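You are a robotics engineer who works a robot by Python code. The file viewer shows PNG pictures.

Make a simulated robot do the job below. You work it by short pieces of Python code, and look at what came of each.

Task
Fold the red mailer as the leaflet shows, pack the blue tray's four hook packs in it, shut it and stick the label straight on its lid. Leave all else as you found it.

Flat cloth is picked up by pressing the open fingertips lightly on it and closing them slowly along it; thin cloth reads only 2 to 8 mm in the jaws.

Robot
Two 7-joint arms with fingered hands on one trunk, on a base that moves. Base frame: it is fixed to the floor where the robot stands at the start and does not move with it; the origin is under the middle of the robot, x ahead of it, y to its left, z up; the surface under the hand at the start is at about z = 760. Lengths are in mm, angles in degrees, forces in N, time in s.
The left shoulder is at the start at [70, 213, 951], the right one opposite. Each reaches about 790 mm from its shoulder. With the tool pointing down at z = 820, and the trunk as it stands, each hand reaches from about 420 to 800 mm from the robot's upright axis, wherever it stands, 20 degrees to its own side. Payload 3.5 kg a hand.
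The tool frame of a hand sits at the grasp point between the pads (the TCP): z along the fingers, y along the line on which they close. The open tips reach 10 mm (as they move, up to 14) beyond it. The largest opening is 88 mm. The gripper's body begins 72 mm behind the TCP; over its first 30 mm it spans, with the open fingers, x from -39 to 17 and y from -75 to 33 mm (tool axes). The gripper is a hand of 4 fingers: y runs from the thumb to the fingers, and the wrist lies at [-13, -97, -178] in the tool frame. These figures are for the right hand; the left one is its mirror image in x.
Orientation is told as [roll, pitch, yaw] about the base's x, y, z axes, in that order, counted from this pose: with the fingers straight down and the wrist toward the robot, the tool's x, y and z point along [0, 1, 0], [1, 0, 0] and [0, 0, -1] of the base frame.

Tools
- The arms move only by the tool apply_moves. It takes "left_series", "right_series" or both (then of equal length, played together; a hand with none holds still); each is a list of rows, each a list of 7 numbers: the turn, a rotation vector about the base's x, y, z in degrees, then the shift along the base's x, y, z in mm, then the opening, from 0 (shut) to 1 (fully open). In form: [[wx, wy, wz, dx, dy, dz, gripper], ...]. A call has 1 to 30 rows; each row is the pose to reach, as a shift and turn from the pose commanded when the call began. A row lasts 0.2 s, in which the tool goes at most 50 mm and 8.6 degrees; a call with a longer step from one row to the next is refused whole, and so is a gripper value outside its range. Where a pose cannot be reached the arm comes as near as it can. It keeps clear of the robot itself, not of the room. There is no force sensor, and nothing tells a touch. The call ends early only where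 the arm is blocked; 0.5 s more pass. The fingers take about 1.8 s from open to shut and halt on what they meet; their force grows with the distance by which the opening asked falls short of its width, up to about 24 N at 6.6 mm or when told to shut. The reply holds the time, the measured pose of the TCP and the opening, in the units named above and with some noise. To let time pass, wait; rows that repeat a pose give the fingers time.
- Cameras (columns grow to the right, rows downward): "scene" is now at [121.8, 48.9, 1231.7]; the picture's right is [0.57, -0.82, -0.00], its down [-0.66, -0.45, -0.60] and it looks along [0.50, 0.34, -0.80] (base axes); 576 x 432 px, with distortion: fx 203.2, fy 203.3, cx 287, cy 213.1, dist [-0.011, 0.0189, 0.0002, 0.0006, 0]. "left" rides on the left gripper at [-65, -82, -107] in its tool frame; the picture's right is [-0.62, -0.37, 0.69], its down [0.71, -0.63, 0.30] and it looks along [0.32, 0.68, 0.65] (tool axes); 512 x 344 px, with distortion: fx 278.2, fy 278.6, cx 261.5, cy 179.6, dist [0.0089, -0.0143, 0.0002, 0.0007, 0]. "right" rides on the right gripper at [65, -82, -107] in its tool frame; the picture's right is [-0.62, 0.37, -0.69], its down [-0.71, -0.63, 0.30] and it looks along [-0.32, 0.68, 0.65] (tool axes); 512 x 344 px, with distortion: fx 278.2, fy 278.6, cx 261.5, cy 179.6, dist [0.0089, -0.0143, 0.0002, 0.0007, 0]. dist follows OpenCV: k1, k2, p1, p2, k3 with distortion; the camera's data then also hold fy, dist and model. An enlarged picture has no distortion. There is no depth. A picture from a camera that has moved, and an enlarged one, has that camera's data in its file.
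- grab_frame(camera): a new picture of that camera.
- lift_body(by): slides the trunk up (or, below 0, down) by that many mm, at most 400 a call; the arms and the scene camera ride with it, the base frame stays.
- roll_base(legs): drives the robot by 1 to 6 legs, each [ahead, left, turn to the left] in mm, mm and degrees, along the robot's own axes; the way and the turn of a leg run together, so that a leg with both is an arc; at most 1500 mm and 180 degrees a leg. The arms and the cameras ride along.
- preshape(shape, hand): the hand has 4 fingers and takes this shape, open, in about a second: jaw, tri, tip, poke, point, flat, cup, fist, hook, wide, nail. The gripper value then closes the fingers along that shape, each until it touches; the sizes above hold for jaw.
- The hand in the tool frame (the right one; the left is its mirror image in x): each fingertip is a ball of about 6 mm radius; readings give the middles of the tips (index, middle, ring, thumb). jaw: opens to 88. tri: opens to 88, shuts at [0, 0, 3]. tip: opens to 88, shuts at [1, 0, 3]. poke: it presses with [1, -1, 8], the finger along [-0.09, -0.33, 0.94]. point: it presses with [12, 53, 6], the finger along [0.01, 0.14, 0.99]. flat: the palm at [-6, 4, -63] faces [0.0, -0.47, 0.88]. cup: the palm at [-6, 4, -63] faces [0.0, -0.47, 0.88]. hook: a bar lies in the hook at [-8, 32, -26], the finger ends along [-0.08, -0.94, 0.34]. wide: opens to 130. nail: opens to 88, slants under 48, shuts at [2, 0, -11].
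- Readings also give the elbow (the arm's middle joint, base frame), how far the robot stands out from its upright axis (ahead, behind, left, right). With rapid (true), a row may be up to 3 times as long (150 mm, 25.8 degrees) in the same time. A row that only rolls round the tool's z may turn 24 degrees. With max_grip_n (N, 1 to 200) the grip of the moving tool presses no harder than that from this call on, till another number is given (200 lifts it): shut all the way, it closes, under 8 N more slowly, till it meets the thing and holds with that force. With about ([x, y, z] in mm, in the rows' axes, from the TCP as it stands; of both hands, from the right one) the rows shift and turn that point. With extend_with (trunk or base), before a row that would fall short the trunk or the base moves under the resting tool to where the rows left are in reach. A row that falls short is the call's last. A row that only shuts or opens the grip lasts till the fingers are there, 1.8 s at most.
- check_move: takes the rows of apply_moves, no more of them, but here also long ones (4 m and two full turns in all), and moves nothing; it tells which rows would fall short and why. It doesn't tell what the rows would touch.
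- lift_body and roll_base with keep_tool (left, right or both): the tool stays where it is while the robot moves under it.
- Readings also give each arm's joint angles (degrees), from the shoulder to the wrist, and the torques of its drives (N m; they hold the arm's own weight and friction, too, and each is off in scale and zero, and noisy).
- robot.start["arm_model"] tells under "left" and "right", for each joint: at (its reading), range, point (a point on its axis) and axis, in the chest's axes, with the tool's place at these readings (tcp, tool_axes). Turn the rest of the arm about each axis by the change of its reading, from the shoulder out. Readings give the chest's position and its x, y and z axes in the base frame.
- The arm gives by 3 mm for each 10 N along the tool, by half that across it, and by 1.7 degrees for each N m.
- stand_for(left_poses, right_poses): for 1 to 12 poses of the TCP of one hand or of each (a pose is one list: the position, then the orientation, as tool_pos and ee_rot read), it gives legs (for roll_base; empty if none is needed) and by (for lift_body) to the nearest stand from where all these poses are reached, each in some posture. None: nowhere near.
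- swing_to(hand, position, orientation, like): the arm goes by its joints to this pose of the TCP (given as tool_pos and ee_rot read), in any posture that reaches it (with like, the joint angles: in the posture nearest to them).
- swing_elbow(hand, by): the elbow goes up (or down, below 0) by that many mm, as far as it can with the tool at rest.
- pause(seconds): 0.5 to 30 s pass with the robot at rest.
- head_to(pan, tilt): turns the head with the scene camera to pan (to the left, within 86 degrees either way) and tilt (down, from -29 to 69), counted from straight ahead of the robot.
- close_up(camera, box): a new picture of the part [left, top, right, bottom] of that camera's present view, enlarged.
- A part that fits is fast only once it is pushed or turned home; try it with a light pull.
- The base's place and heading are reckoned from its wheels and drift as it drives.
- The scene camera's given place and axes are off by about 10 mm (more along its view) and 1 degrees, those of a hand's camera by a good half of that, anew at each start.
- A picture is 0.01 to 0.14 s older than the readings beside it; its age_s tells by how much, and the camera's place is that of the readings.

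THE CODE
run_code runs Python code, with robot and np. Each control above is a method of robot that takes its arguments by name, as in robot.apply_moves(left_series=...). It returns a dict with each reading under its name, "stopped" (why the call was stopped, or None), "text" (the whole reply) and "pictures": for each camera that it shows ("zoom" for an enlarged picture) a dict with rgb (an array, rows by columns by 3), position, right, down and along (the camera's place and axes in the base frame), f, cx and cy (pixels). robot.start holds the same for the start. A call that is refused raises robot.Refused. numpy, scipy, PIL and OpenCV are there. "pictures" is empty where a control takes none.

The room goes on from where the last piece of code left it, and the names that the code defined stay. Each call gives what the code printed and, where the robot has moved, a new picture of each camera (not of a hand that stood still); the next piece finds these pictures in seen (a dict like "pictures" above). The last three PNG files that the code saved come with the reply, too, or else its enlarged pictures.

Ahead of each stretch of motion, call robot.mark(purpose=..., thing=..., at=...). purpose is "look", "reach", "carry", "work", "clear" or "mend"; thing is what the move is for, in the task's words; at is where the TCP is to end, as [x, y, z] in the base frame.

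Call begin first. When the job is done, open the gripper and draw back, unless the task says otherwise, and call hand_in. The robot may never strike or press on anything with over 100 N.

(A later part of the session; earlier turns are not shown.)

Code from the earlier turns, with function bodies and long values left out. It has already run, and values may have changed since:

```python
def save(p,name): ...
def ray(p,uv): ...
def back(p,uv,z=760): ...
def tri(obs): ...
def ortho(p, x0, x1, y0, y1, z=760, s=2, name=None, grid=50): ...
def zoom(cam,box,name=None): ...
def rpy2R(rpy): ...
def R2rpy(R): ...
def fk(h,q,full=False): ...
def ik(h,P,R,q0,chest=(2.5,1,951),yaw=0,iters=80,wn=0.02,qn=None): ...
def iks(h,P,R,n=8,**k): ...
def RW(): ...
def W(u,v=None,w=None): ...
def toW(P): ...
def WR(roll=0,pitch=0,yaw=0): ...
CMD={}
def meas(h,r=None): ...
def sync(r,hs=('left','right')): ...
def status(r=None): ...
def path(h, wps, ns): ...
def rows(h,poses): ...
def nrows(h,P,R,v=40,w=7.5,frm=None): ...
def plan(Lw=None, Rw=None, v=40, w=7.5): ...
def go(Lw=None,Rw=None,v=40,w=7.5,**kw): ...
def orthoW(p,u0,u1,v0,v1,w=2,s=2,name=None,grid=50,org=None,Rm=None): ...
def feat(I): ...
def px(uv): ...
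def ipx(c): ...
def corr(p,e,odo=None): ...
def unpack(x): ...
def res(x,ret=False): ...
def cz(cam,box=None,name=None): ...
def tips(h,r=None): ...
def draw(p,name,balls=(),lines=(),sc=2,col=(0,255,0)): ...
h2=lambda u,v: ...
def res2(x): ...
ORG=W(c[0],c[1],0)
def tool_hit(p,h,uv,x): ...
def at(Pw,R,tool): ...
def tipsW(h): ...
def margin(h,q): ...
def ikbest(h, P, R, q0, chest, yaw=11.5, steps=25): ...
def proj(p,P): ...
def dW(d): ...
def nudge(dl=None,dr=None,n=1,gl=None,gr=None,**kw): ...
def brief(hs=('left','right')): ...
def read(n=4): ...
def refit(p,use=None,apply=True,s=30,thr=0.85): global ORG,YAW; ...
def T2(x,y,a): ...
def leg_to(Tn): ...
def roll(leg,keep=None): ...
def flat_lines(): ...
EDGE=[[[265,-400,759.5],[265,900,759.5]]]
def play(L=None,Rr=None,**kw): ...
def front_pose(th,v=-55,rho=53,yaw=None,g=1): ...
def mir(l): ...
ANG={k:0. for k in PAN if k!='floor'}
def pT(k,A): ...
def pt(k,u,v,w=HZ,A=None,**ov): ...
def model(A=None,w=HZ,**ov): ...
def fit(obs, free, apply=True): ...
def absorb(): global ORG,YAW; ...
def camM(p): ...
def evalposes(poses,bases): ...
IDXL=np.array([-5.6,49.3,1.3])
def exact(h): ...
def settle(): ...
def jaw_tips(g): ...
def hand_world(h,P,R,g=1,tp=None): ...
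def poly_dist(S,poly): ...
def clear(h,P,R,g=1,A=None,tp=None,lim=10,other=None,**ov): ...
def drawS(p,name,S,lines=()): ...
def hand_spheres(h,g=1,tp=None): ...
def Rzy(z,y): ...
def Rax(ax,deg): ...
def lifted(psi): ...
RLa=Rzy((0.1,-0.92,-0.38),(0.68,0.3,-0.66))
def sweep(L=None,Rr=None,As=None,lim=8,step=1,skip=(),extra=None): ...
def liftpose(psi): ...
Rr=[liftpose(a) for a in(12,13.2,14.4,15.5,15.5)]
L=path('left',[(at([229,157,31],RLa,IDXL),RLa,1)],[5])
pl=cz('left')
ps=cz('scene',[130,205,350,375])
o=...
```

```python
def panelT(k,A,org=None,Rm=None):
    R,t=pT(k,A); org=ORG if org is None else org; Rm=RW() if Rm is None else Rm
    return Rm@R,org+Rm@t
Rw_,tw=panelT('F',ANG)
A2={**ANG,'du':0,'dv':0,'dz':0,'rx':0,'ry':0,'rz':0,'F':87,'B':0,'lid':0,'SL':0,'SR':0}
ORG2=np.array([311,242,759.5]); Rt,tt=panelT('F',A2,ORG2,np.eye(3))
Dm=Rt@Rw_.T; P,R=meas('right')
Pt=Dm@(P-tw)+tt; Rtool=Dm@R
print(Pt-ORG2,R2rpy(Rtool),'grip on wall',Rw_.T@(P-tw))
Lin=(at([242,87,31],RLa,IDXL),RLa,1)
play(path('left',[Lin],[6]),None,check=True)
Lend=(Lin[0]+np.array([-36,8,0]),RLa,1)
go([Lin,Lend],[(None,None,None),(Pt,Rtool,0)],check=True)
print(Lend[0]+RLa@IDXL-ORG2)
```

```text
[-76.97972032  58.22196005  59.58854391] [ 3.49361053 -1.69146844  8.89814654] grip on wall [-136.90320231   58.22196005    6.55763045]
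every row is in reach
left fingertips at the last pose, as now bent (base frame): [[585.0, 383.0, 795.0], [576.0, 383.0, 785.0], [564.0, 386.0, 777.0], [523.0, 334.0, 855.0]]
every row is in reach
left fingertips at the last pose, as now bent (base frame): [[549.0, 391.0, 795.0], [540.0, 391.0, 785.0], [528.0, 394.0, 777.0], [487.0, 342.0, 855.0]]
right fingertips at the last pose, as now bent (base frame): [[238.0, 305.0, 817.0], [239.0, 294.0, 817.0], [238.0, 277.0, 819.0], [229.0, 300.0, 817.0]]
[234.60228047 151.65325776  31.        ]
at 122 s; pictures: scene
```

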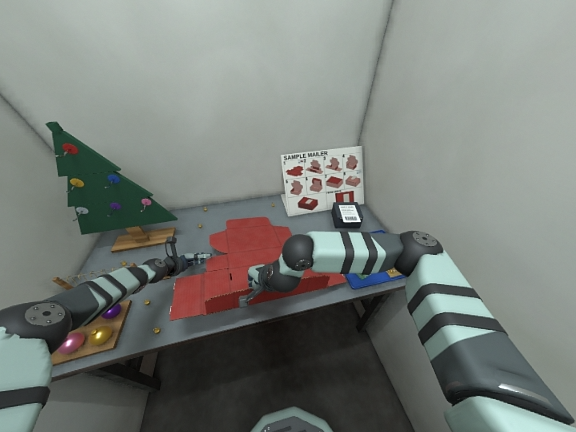

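```python
robot.mark(purpose='reach',thing='left lid flap',at=list(Lin[0]))
play(path('left',[Lin],[5]),None,quiet=True)
Lend=(Lin[0]+np.array([-39,6,0]),RLa,1)
robot.mark(purpose='carry',thing='red mailer',at=list(Pt))
go([Lend],[(Pt+[0,0,2],Rtool,0)],v=11,quiet=True); settle()
ORG=ORG2.copy(); YAW=0.; ANG=A2; brief()
pl=cz('left'); ps=cz('scene',[130,215,350,385])
draw(pl,'a.png',tips('left'),model()); draw(ps,'b.png',tips('left'),model()+EDGE);
```

```text
l cmd [198.3 126.7  59.8] err [ 4.4 -3.4  5.1] tool idx [-5.6, 49.3, 1.3] mid [9.1, 49.7, 3.6] th [-0.2, -49.6, 1.1] | W idx [236.3 146.4  36.6] th [174.1  97.7  96.3] tq [16.62, -0.52, 3.68, -3.75, -1.03, 0.34, -0.03]
r cmd [-77.   58.2  61.6] err [-0.6 -1.8  1.1] tool idx [5.4, 4.9, 3.1] mid [-6.3, 2.9, 1.8] th [1.9, -5.5, 2.3] | W idx [-73.5  62.7  60.1] th [-83.3  57.6  60.3] tq [10.7, 0.04, 5.3, -0.36, -0.1, 0.24, -0.06]
at 129 s; pictures: scene, right, left, a.png, b.png
```

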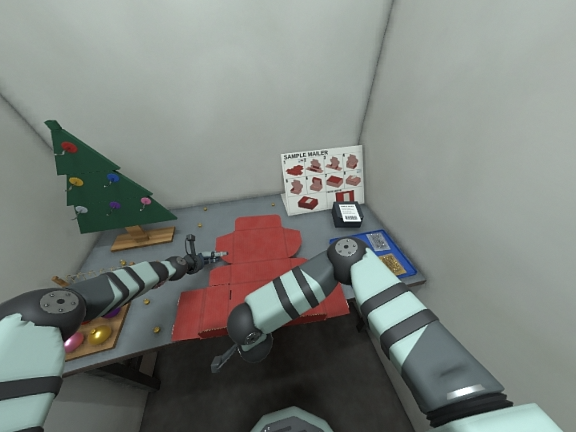

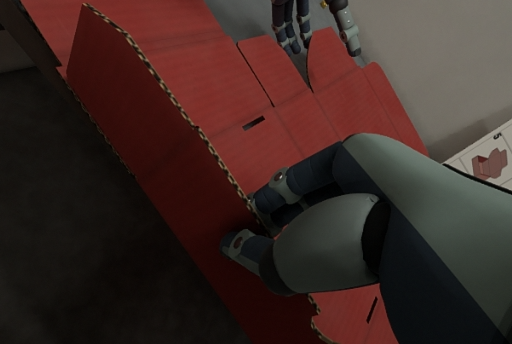

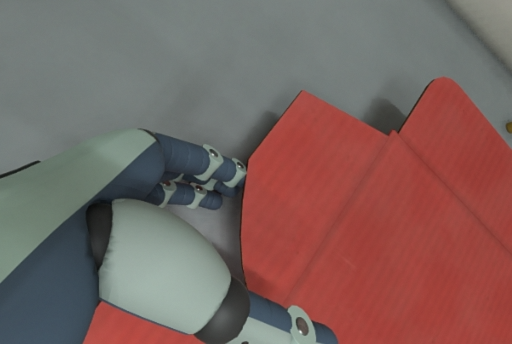

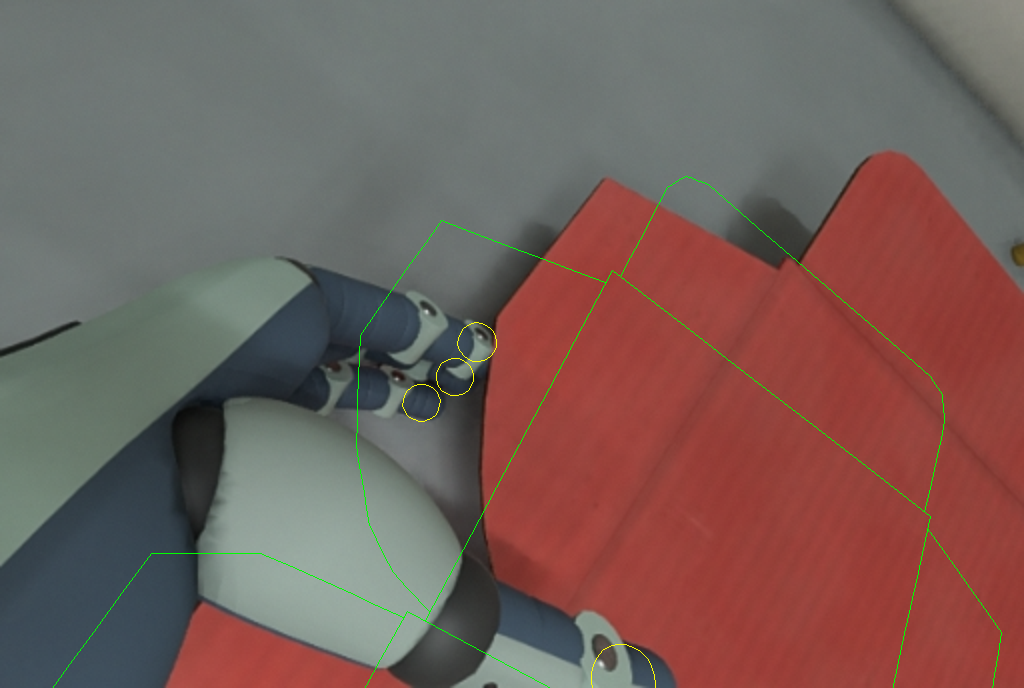

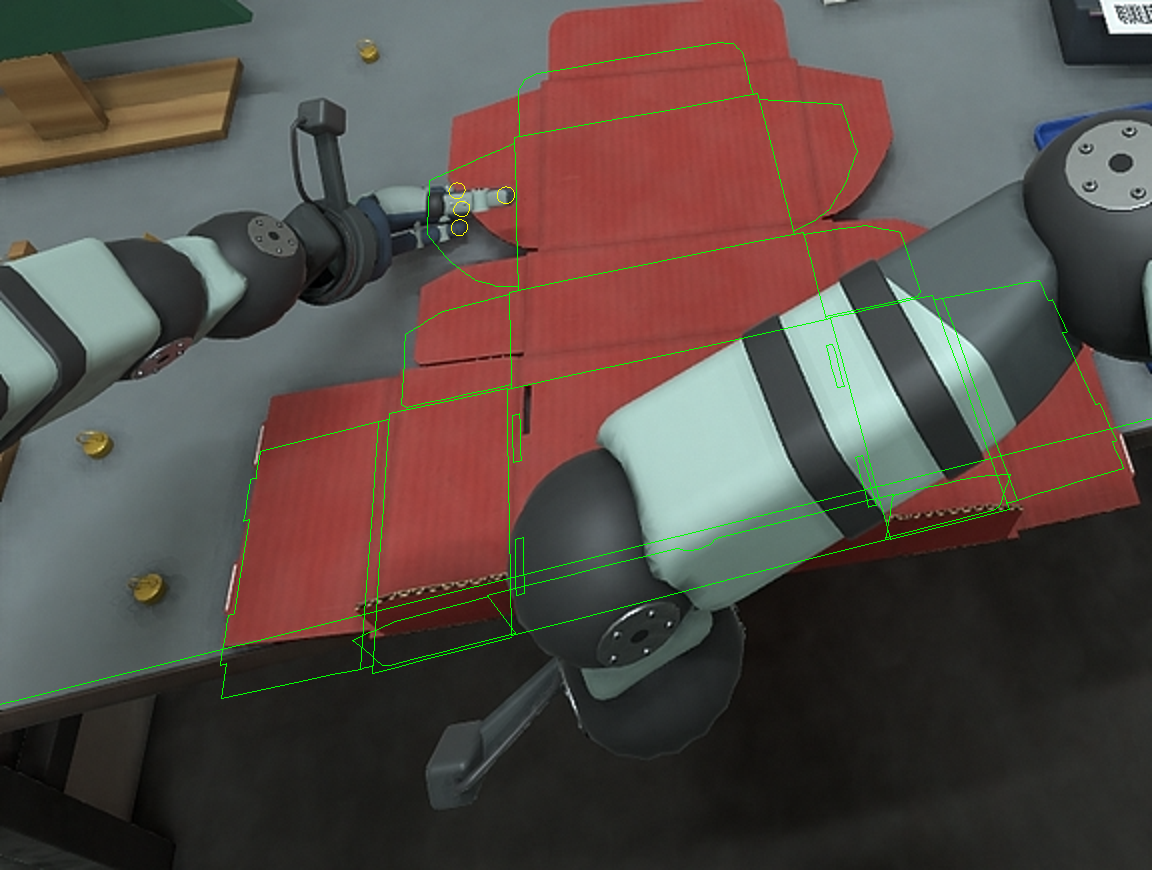

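```python
o=[(ps,(453,118),'LL',(282,177.5)),(ps,(881,80),'LR',(282,-177.5)),(ps,(893,137),'LR',(227,-177.5)),(ps,(271,397),'IL',(73,280.5)),(ps,(1139,503),'IR',(-73,-280.5)),(ps,(421,290),'BL',(140,189.5)),(ps,(356,609),'FL',(-141,189.5)),(ps,(541,81),'lid',(312,107.5)),(ps,(796,60),'lid',(312,-107.5)),(ps,(527,386),'floor',(58,111.5,3)),(ps,(527,433),'floor',(25,111.5,3)),(ps,(1018,538),'SR',(-80,-197)),
(pl,(606,178),'LL',(282,177.5)),(pl,(497,317),'LL',(227,177.5)),(pl,(788,259),'lid',(312,107.5))]
fit(o,['du','dv','dz','rx','ry','rz','B','lid','SL','SR','F'])
for k,c in[('LL',(227,177.5)),('LL',(282,177.5)),('LL',(195,158)),('LR',(227,-177.5)),('BL',(140,189.5)),('IL',(73,280)),('IL',(-73,280)),('IR',(73,-280)),('IR',(-73,-280)),('T',(385,-85))]: print(k,c,pt(k,*c,0).round(1),W(pt(k,*c,0)).round())
print(tipsW('left').round(1))
```

```text
{'du': -0.3, 'dv': -7.1, 'dz': 9.8, 'rx': 3.1, 'ry': -5.5, 'rz': -4.8, 'B': 3.3, 'lid': 1.6, 'SL': -0.6, 'SR': 4.0, 'F': 88.9} res mm [-1.  -1.1  0.6  1.2  0.5  0.3  0.5 -0.4  0.1  0.5  0.2 -2.9 -0.  -0.
  0.3 -2.   0.3 -1.   1.  -0.4 -0.3  1.1 -0.6 -1.1 -3.2  0.9 -3.1  0.8
  0.4  1.2]
LL (227, 177.5) [237.4 150.2  51.5] [548. 392. 811.]
LL (282, 177.5) [291.3 145.4  61.4] [602. 387. 821.]
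LL (195, 158) [204.5 133.6  44.7] [516. 376. 804.]
LR (227, -177.5) [ 209.6 -203.2   32.3] [521.  39. 792.]
BL (140, 189.5) [153.  169.7  37. ] [464. 412. 796.]
IL (73, 280) [ 94.2 265.6  30.1] [405. 508. 790.]
IL (-73, 280) [-50.6 277.7  16.1] [260. 520. 776.]
IR (73, -280) [  49.  -292.2   13.1] [360. -50. 773.]
IR (-73, -280) [ -95.8 -280.    -1. ] [215. -38. 759.]
T (385, -85) [ 371.7 -124.8   65.7] [683. 117. 825.]
[[236.3 146.4  36.6]
 [226.2 145.1  25.7]
 [215.2 148.8  17.1]
 [174.1  97.7  96.3]]
at 129 s; pictures: none, as the robot has not moved
```

```python
Rz=Rax([0,0,1],5.5); c=W(-0.3,-7.1,0)
P,R,g=CMD['right']
robot.mark(purpose='carry',thing='red mailer',at=list(Rz@(P-c)+c+[0,5,0]))
L=path('left',[(CMD['left'][0]+[0,-5,-4],None,1),(None,None,None)],[2,4]); Rr=path('right',[(None,None,None),(Rz@(P-c)+c+[0,5,0],Rz@R,0)],[1,5])
play(L,Rr,quiet=True); settle(); brief()
ANG['rz']+=5.5; ANG['dv']+=5
pl=cz('left'); ps=cz('scene',[130,215,350,385])
draw(pl,'a.png',tips('left'),model()); draw(ps,'b.png',tips('left'),model()+EDGE);
```

```text
l cmd [198.3 121.7  55.8] err [ 4.  -1.4  4.8] tool idx [-5.4, 39.6, 3.6] mid [9.1, 49.7, 3.6] th [-0.2, -49.6, 1.1] | W idx [230.7 136.7  37.4] th [173.7  94.6  92. ] tq [17.05, 0.09, 3.5, -3.37, -1.06, 0.38, -0.06]
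r cmd [-82.9  55.6  61.6] err [ 1.9 -0.3  0.5] tool idx [4.1, 5.4, 2.5] mid [-7.3, 3.8, 2.8] th [1.9, -5.5, 2.3] | W idx [-76.7  60.7  60. ] th [-86.8  55.9  59.7] tq [11.22, -0.09, 5.27, 0.42, -0.16, 0.4, 0.0]
at 135 s; pictures: scene, right, left, a.png, b.png
```

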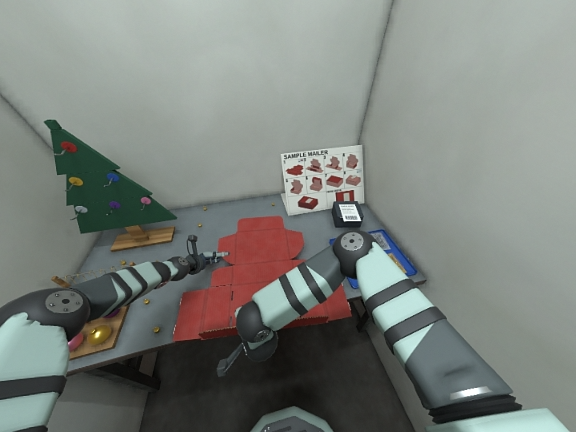

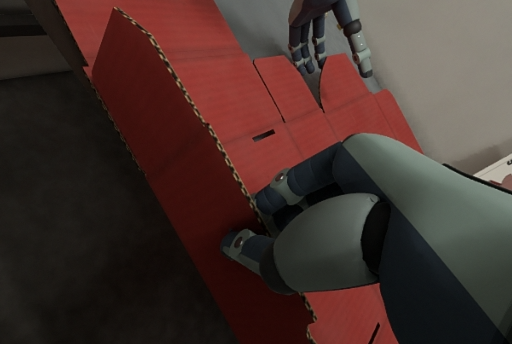

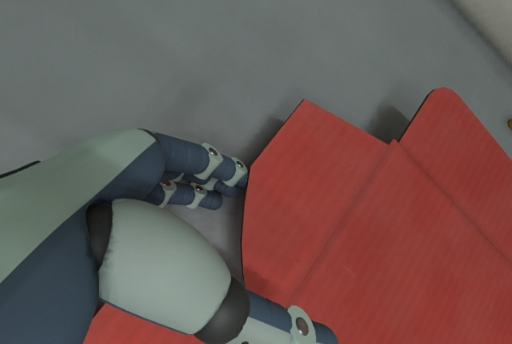

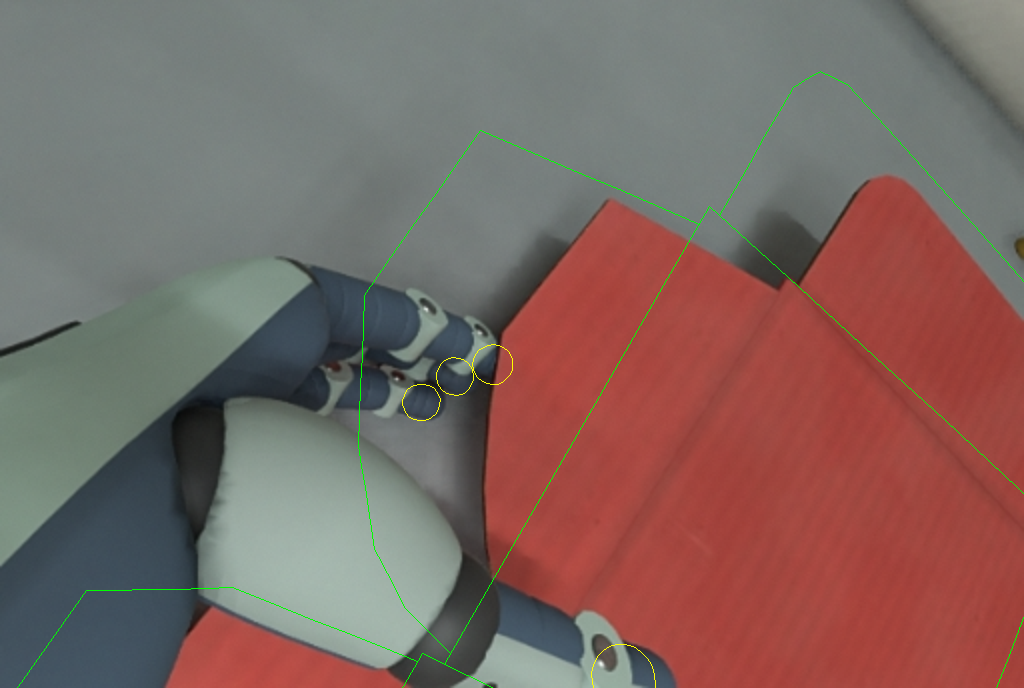

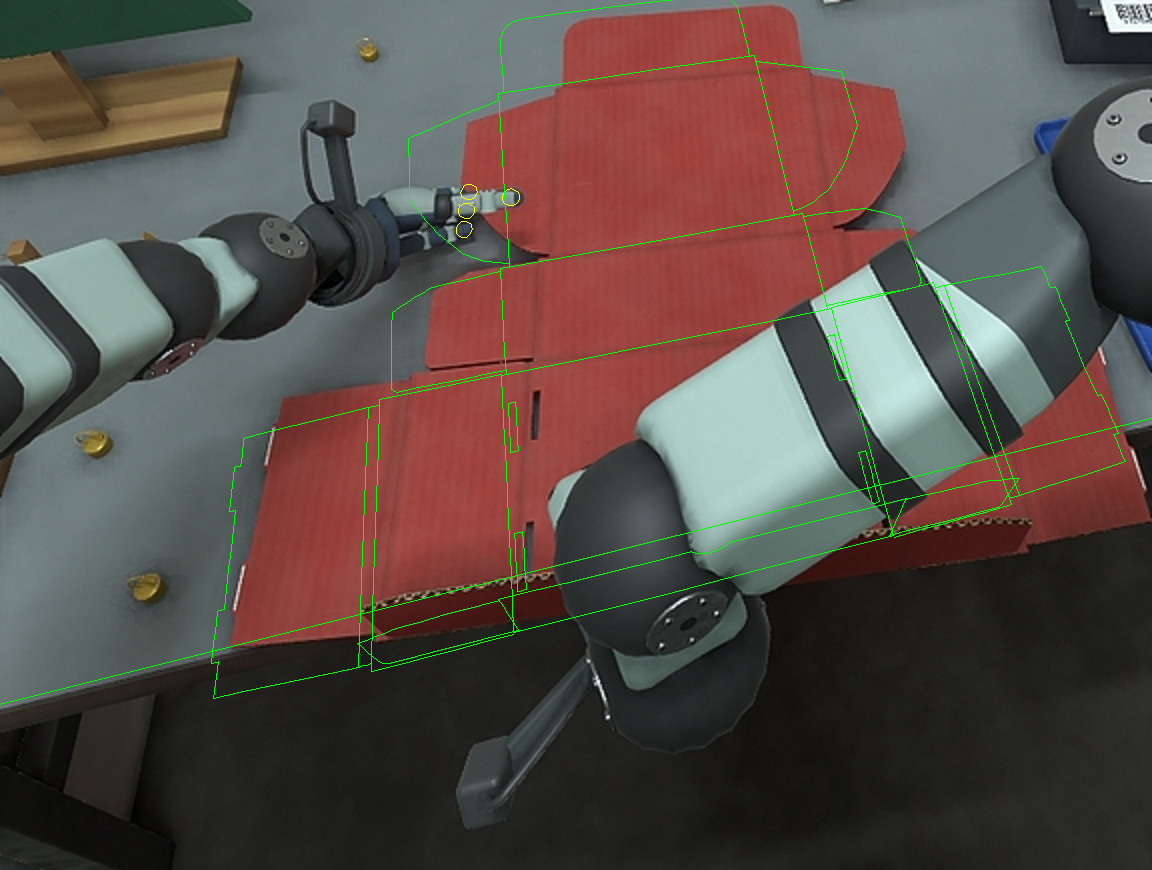

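```python
a=cz('right',[240,0,400,125]); draw(a,'a.png',tips('left'))
b=cz('left',[170,120,310,230]); draw(b,'b.png',tips('left'))
o=[(ps,(468,123),'LL',(282,177.5)),(ps,(895,89),'LR',(282,-177.5)),(ps,(905,146),'LR',(227,-177.5)),(ps,(283,398),'IL',(73,280.5)),(ps,(1150,520),'IR',(-73,-280.5)),(ps,(431,293),'BL',(140,189.5)),(ps,(364,609),'FL',(-141,189.5)),(ps,(555,87),'lid',(312,107.5)),(ps,(809,67),'lid',(312,-107.5)),(ps,(537,391),'floor',(58,111.5,3)),(ps,(535,439),'floor',(25,111.5,3)),(ps,(1027,552),'SR',(-80,-197)),
(pl,(610,199),'LL',(282,177.5)),(pl,(501,332),'LL',(227,177.5)),(pl,(787,279),'lid',(312,107.5))]
fit(o,['du','dv','dz','rx','ry','rz','B','lid','SL','SR','F'])
for k,c in[('LL',(227,177.5)),('LL',(282,177.5)),('LL',(195,158)),('LR',(227,-177.5)),('floor',(-46,117)),('floor',(-46,-117))]: print(k,c,pt(k,*c,0).round(1))
```

```text
{'du': -5.4, 'dv': -11.2, 'dz': 5.3, 'rx': 2.4, 'ry': -6.4, 'rz': -6.0, 'B': 1.6, 'lid': 1.1, 'SL': -0.4, 'SR': 4.5, 'F': 92.1} res mm [-1.6 -0.3 -0.6  0.7  0.7 -0.4  0.4 -0.4 -0.2 -0.2  1.5 -2.3 -0.4 -0.1
  0.  -1.3 -0.1 -0.   0.2 -0.4 -0.1  0.7 -1.4 -0.6 -2.4  1.4 -1.6  1.3
  1.2  1.8]
LL (227, 177.5) [235.9 141.7  43.2]
LL (282, 177.5) [289.9 136.   51.9]
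LL (195, 158) [202.5 125.7  37.4]
LR (227, -177.5) [ 200.7 -211.2   28.7]
floor (-46, 117) [-39.3 109.9   5. ]
floor (-46, -117) [ -62.5 -122.7   -4.6]
at 138 s; pictures: a.png, b.png
```

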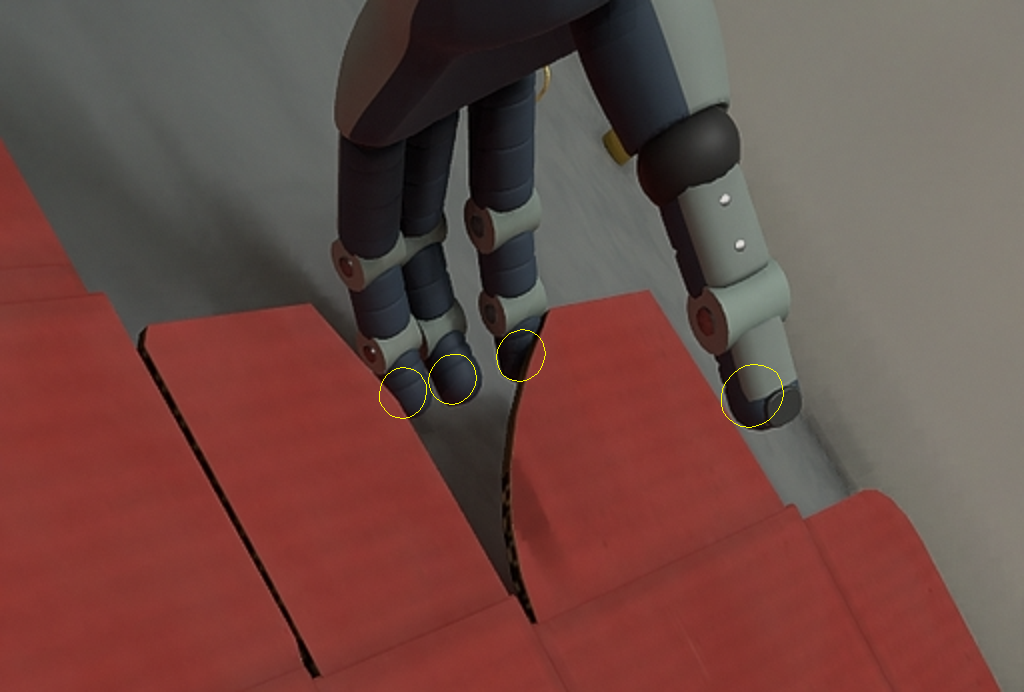

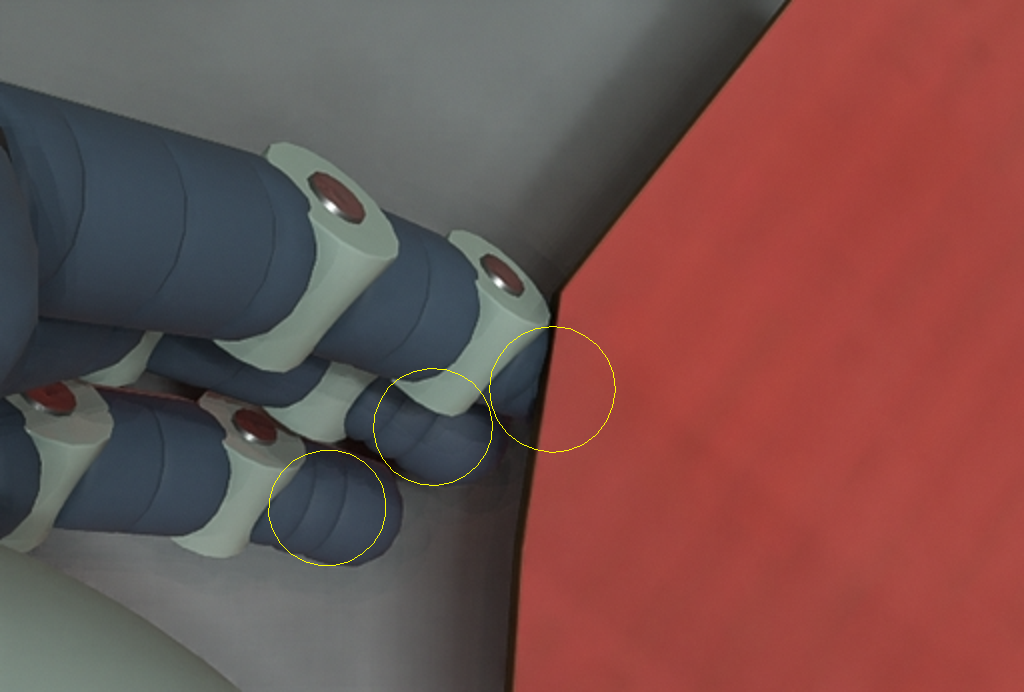

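```python
robot.mark(purpose='mend',thing='red mailer',at=list(CMD['right'][0]+[0,0,-13]))
nudge(None,[2,0,-13],n=4); settle(); brief()
pl=cz('left'); ps=cz('scene',[130,205,360,385])
draw(pl,'a.png',tips('left')); draw(ps,'b.png',tips('left'),EDGE);
```

```text
l cmd [198.3 121.7  55.8] err [ 3.7 -1.8  4.6] tool idx [-5.1, 48.3, 1.7] mid [9.1, 49.7, 3.6] th [-0.2, -49.6, 1.1] | W idx [234.7 142.2  32.2] th [173.3  94.3  91.7] tq [16.67, -0.21, 3.17, -3.27, -0.86, 0.3, -0.04]
r cmd [-80.9  55.6  48.6] err [ 1.2 -1.4  3.6] tool idx [6.2, 5.3, 2.6] mid [-10.2, 3.3, 2.6] th [-0.8, -4.9, 2.0] | W idx [-76.   61.6  50.2] th [-84.2  52.3  50. ] tq [9.34, -0.26, 4.0, -0.46, -0.35, 0.03, -0.1]
at 139 s; pictures: scene, right, a.png, b.png
```

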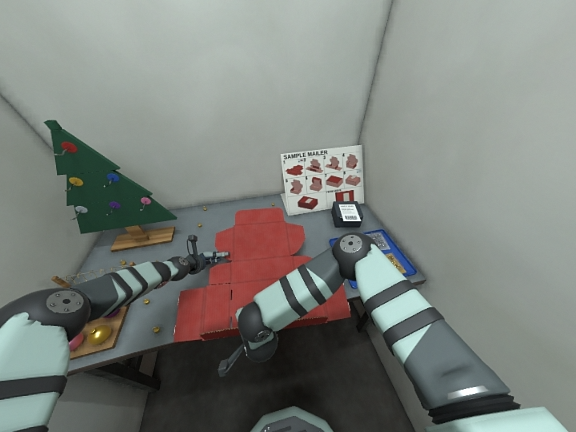

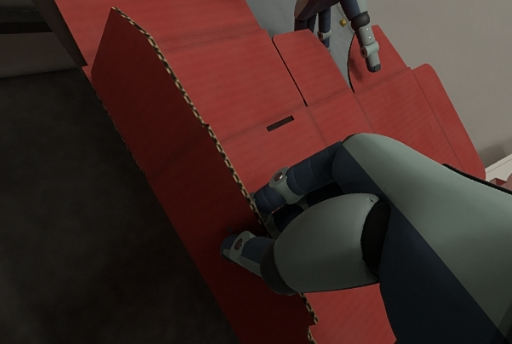

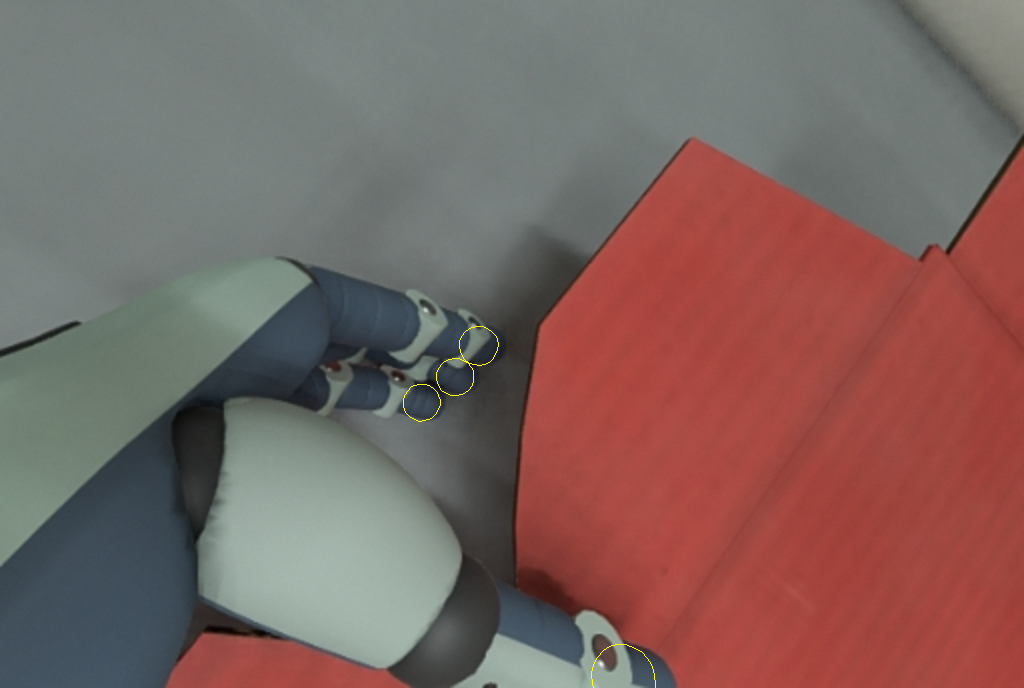

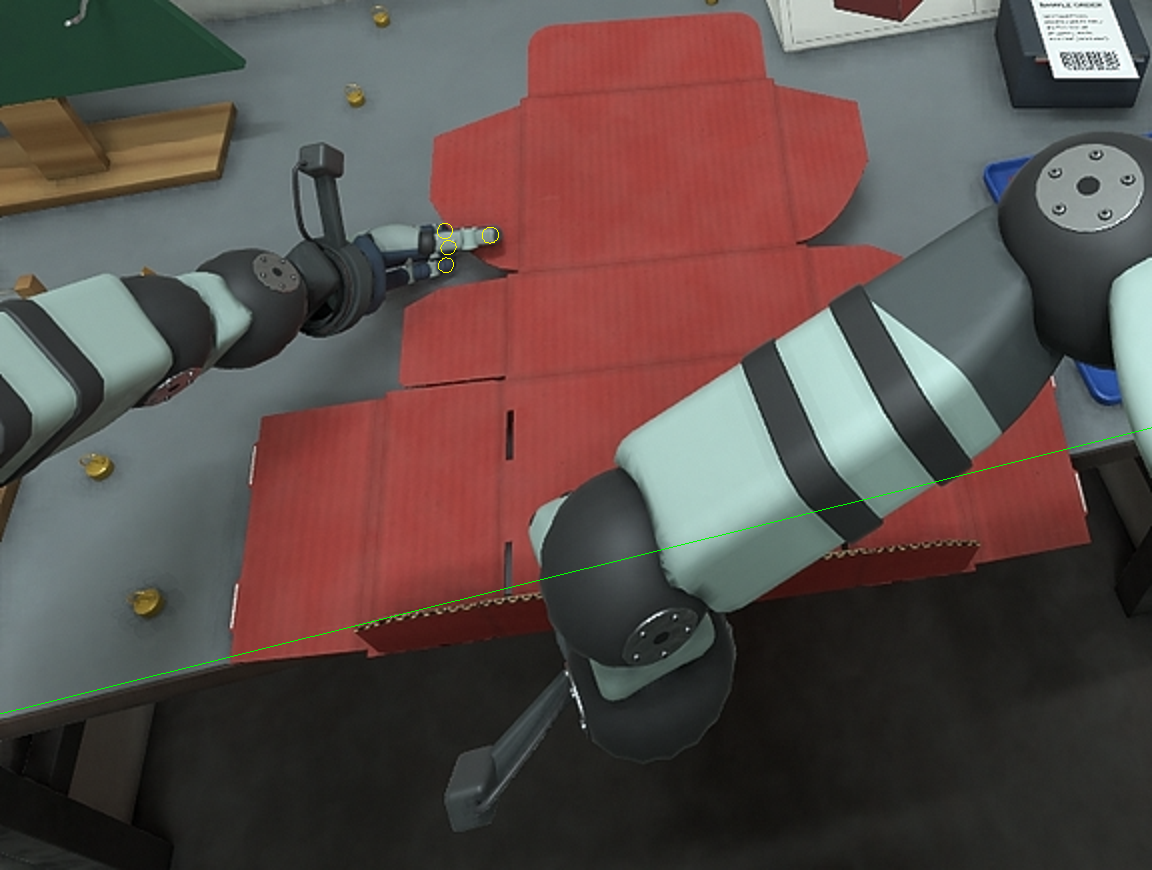

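```python
o=[(ps,(434,138),'LL',(282,177.5)),(ps,(430,197),'LL',(227,177.5)),(ps,(857,102),'LR',(282,-177.5)),(ps,(868,160),'LR',(227,-177.5)),(ps,(262,417),'IL',(73,280.5)),(ps,(231,662),'IL',(-73,280.5)),(ps,(1089,542),'IR',(-73,-280.5)),(ps,(406,311),'BL',(140,189.5)),(ps,(355,630),'FL',(-141,189.5)),(ps,(522,98),'lid',(312,107.5)),(ps,(773,78),'lid',(312,-107.5)),(ps,(510,411),'floor',(58,111.5,3)),(ps,(510,459),'floor',(25,111.5,3)),(ps,(975,570),'SR',(-80,-197)),
(pl,(691,138),'LL',(282,177.5)),(pl,(539,325),'LL',(227,177.5)),(pl,(932,244),'lid',(312,107.5))]
fit(o,['du','dv','dz','rx','ry','rz','B','lid','SL','SR','F'])
for k,c in[('LL',(227,177.5)),('LL',(282,177.5)),('LL',(195,158)),('LR',(227,-177.5)),('BL',(140,189.5)),('floor',(-46,117)),('floor',(-46,-117))]: print(k,c,pt(k,*c,0).round(1))
P,R=meas('left')
for d in([0,0,0],[10,-20,4],[10,-30,4],[14,-38,6],[14,-38,12]): print(d,clear('left',P+d,R,lim=15))
```

```text
{'du': -6.8, 'dv': -11.7, 'dz': 13.2, 'rx': 1.9, 'ry': -17.7, 'rz': -6.1, 'B': -2.0, 'lid': 0.4, 'SL': 0.9, 'SR': 2.5, 'F': 101.4} res mm [-0.4 -1.1 -0.4  1.6 -0.1 -0.1 -0.3 -0.2  0.7 -0.7 -0.3 -0.4  0.3 -0.7
 -0.1 -1.9 -0.1 -0.  -1.  -0.1 -0.4  0.2  0.4 -0.5 -0.1  0.8 -1.5 -0.4
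 -1.2  1.3 -0.7  0.5  1.   2.9]
LL (227, 177.5) [226.5 141.9  83.7]
LL (282, 177.5) [279.  136.4  99. ]
LL (195, 158) [194.1 125.8  74.1]
LR (227, -177.5) [ 192.5 -211.2   72.3]
BL (140, 189.5) [144.5 162.7  59.9]
floor (-46, 117) [-39.2 109.3   3. ]
floor (-46, -117) [ -61.6 -123.5   -4.5]
[0, 0, 0] {'LL:tip': 14, 'table:tip': 7}
[10, -20, 4] {'LL:finger': 13, 'table:tip': 11}
[10, -30, 4] {'BL:palm': 14, 'LL:finger': 6, 'LL:palm': 9, 'table:tip': 11}
[14, -38, 6] {'BL:palm': 15, 'LL:finger': -3, 'LL:palm': 0, 'table:tip': 13}
[14, -38, 12] {'LL:tip': 15, 'LL:finger': -4, 'LL:palm': 2}
at 139 s; pictures: none, as the robot has not moved
```

```python
print(clear('left',P+[7,-36,0],R,lim=15))
robot.mark(purpose='reach',thing='left lid flap',at=list(CMD['left'][0]+[7,-36,0]))
nudge([7,-36,0],None,n=3)
robot.mark(purpose='clear',thing='front wall of the mailer',at=list(CMD['right'][0]+[0,0,12]))
nudge(None,[0,0,12],n=4); settle(); brief()
pl=cz('left'); ps=cz('scene',[130,205,360,385])
draw(pl,'a.png',tips('left')); draw(ps,'b.png',tips('left'),EDGE);
```

```text
{'BL:palm': 7, 'lid:tip': 12, 'LL:finger': 4, 'LL:palm': 5, 'table:tip': 7}
l cmd [205.3  85.7  55.8] err [ 6.7 -0.5  4.6] tool idx [-5.1, 48.3, 1.7] mid [9.1, 49.7, 3.6] th [-0.2, -49.6, 1.1] | W idx [244.8 107.6  32.3] th [183.3  59.6  91.7] tq [17.01, -0.07, 3.42, -3.57, -1.01, 0.27, -0.04]
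r cmd [-80.9  55.6  60.6] err [ 0.3 -0.6  0.4] tool idx [4.0, 5.6, 3.6] mid [-9.1, 2.5, 3.0] th [-0.8, -4.9, 2.0] | W idx [-76.1  60.4  57.8] th [-85.1  53.1  58.8] tq [11.46, 0.32, 5.45, 0.11, -0.12, 0.42, -0.05]
at 142 s; pictures: scene, right, left, a.png, b.png
```

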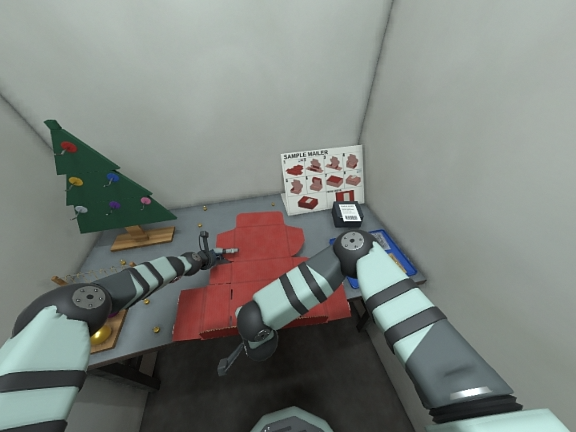

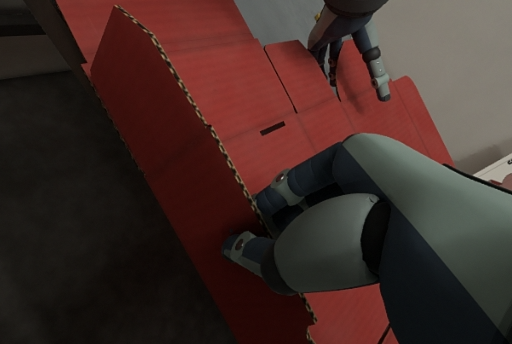

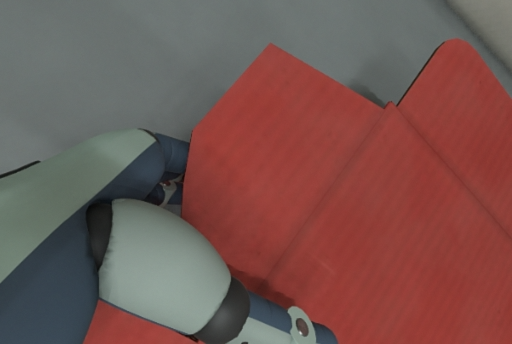

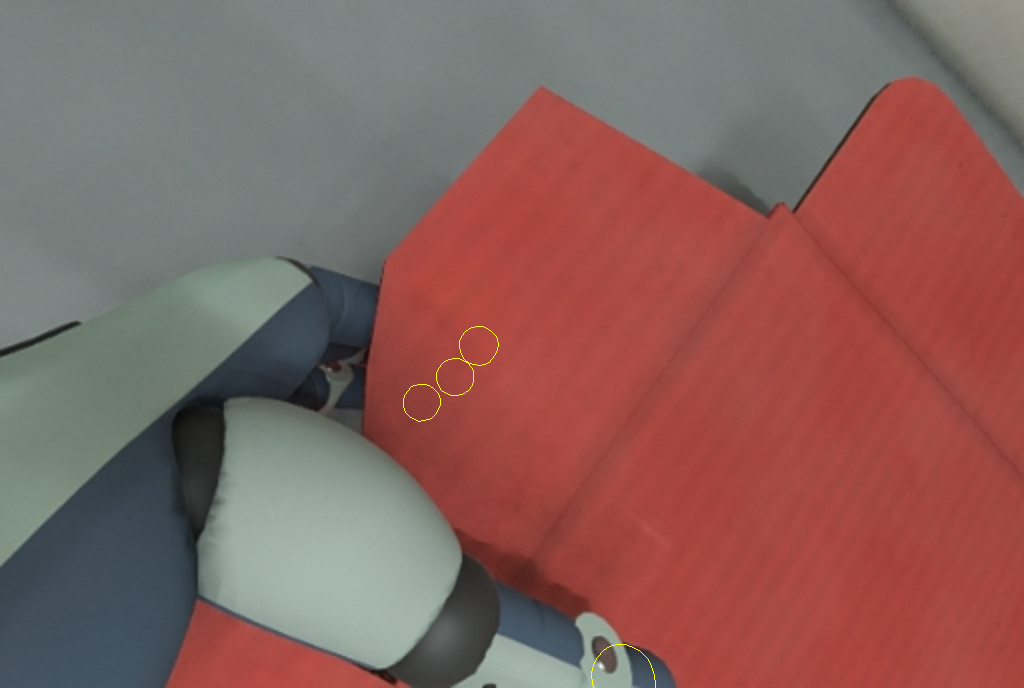

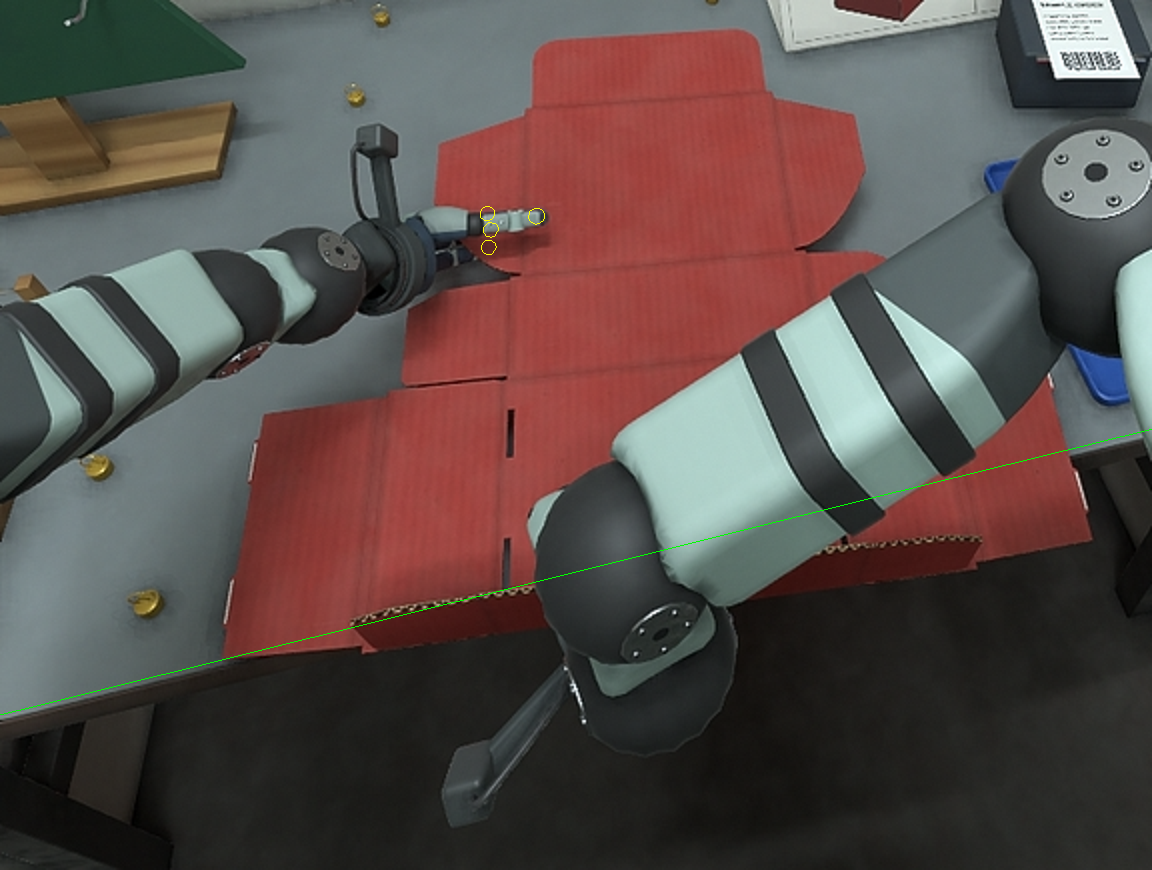

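```python
o=[(ps,(439,145),'LL',(282,177.5)),(ps,(435,202),'LL',(227,177.5)),(ps,(855,115),'LR',(282,-177.5)),(ps,(865,169),'LR',(227,-177.5)),(ps,(264,414),'IL',(73,280.5)),(ps,(223,657),'IL',(-73,280.5)),(ps,(1091,540),'IR',(-73,-280.5)),(ps,(409,311),'BL',(140,189.5)),(ps,(351,624),'FL',(-141,189.5)),(ps,(525,109),'lid',(312,107.5)),(ps,(772,91),'lid',(312,-107.5)),(ps,(511,410),'floor',(58,111.5,3)),(ps,(510,457),'floor',(25,111.5,3)),(ps,(976,567),'SR',(-80,-197)),
(pl,(542,86),'LL',(282,177.5)),(pl,(385,263),'LL',(227,177.5)),(pl,(781,202),'lid',(312,107.5))]
fit(o,['du','dv','dz','rx','ry','rz','B','lid','SL','SR','F','LL'])
absorb(); print(ORG,YAW,tipsW('left').round(1),toW(CMD['right'][0]))
RH=WR(0,-1.5,75)
P,R,_=CMD['right']
Rw=[(P,R,0.3),(P+[0,0,38],R,0.4),(W(-10,-25,95),WR(0,0,55),0.6),(W(12,-38,45),RH,0.6),(W(12,-38,9),RH,0.6)]
_,Rr=plan(None,Rw,v=[40,20,30,30,8]); Rr=[Rr[0]]+Rr
sweep(None,Rr,skip=('l ',)); play(None,Rr,check=True);
```

```text
{'du': -5.4, 'dv': -11.4, 'dz': 13.7, 'rx': 2.9, 'ry': -12.0, 'rz': -6.0, 'B': -0.8, 'lid': 2.0, 'SL': 0.8, 'SR': 2.9, 'F': 96.4, 'LL': 3.1} res mm [-0.6 -2.6 -1.3  0.1 -0.6 -0.8  0.1  0.5  0.6 -0.4 -0.2 -0.  -0.1 -0.9
  0.3 -0.7 -0.2 -0.   0.3 -1.2 -0.1 -0.2  0.4 -0.7 -0.   0.5 -1.2  0.2
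 -1.7  1.6 -1.1  1.  -0.   3.3]
[305.59190845 230.6346006  759.5       ] -6.017163343792645 [[236.3 144.5  32.3]
 [227.3 143.1  21.3]
 [215.9 145.6  12.7]
 [180.2  90.4  91.7]] [-82.08037635  58.65618031  60.58854391]
17 rows; closest (mm,row): {'r F:tip': (8, 4), 'r floor:tip': (-7, 14), 'r table:tip': (-1, 16), 'r floor:finger': (6, 16)}
every row is in reach
right fingertips at the last pose, as now bent (base frame): [[312.0, 198.0, 766.0], [323.0, 191.0, 766.0], [333.0, 181.0, 770.0], [311.0, 186.0, 767.0]]
at 142 s; pictures: scene
```

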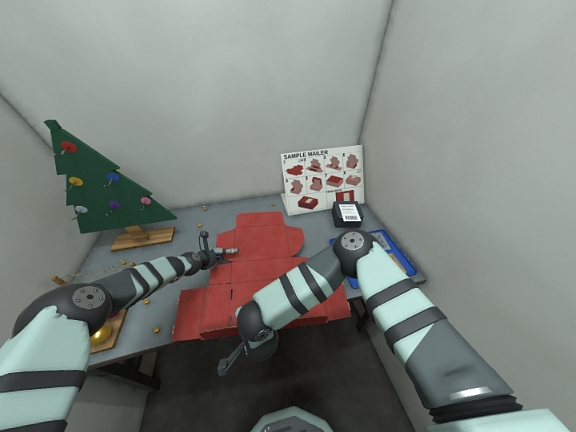

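```python
robot.mark(purpose='reach',thing='floor of the mailer',at=list(W(12,-38,9)))
play(None,Rr[:-4],quiet=True); settle(); brief()
ps=cz('scene',[130,205,360,385]); draw(ps,'a.png',tips('right'),model()+EDGE); draw(cz('right'),'b.png',tips('right'),model());
```

```text
l cmd [199.4 118.6  55.8] err [ 5.8 -2.3  5.9] tool idx [-5.1, 48.3, 1.7] mid [9.1, 49.7, 3.6] th [-0.2, -49.6, 1.1] | W idx [235.5 141.9  33.5] th [179.4  87.9  93. ] tq [17.02, -0.12, 3.24, -3.47, -0.85, 0.33, -0.01]
r cmd [ 12.  -38.   37.8] err [-0.4 -0.1  2. ] tool idx [6.0, 32.2, 2.8] mid [-9.7, 31.9, 3.3] th [-0.3, -32.9, 2.2] | W idx [14.4 -5.4 37.8] th [  3.2 -69.8  36.8] tq [13.5, -0.53, 5.82, -0.79, -0.8, -0.04, 0.06]
at 150 s; pictures: scene, right, a.png, b.png
```

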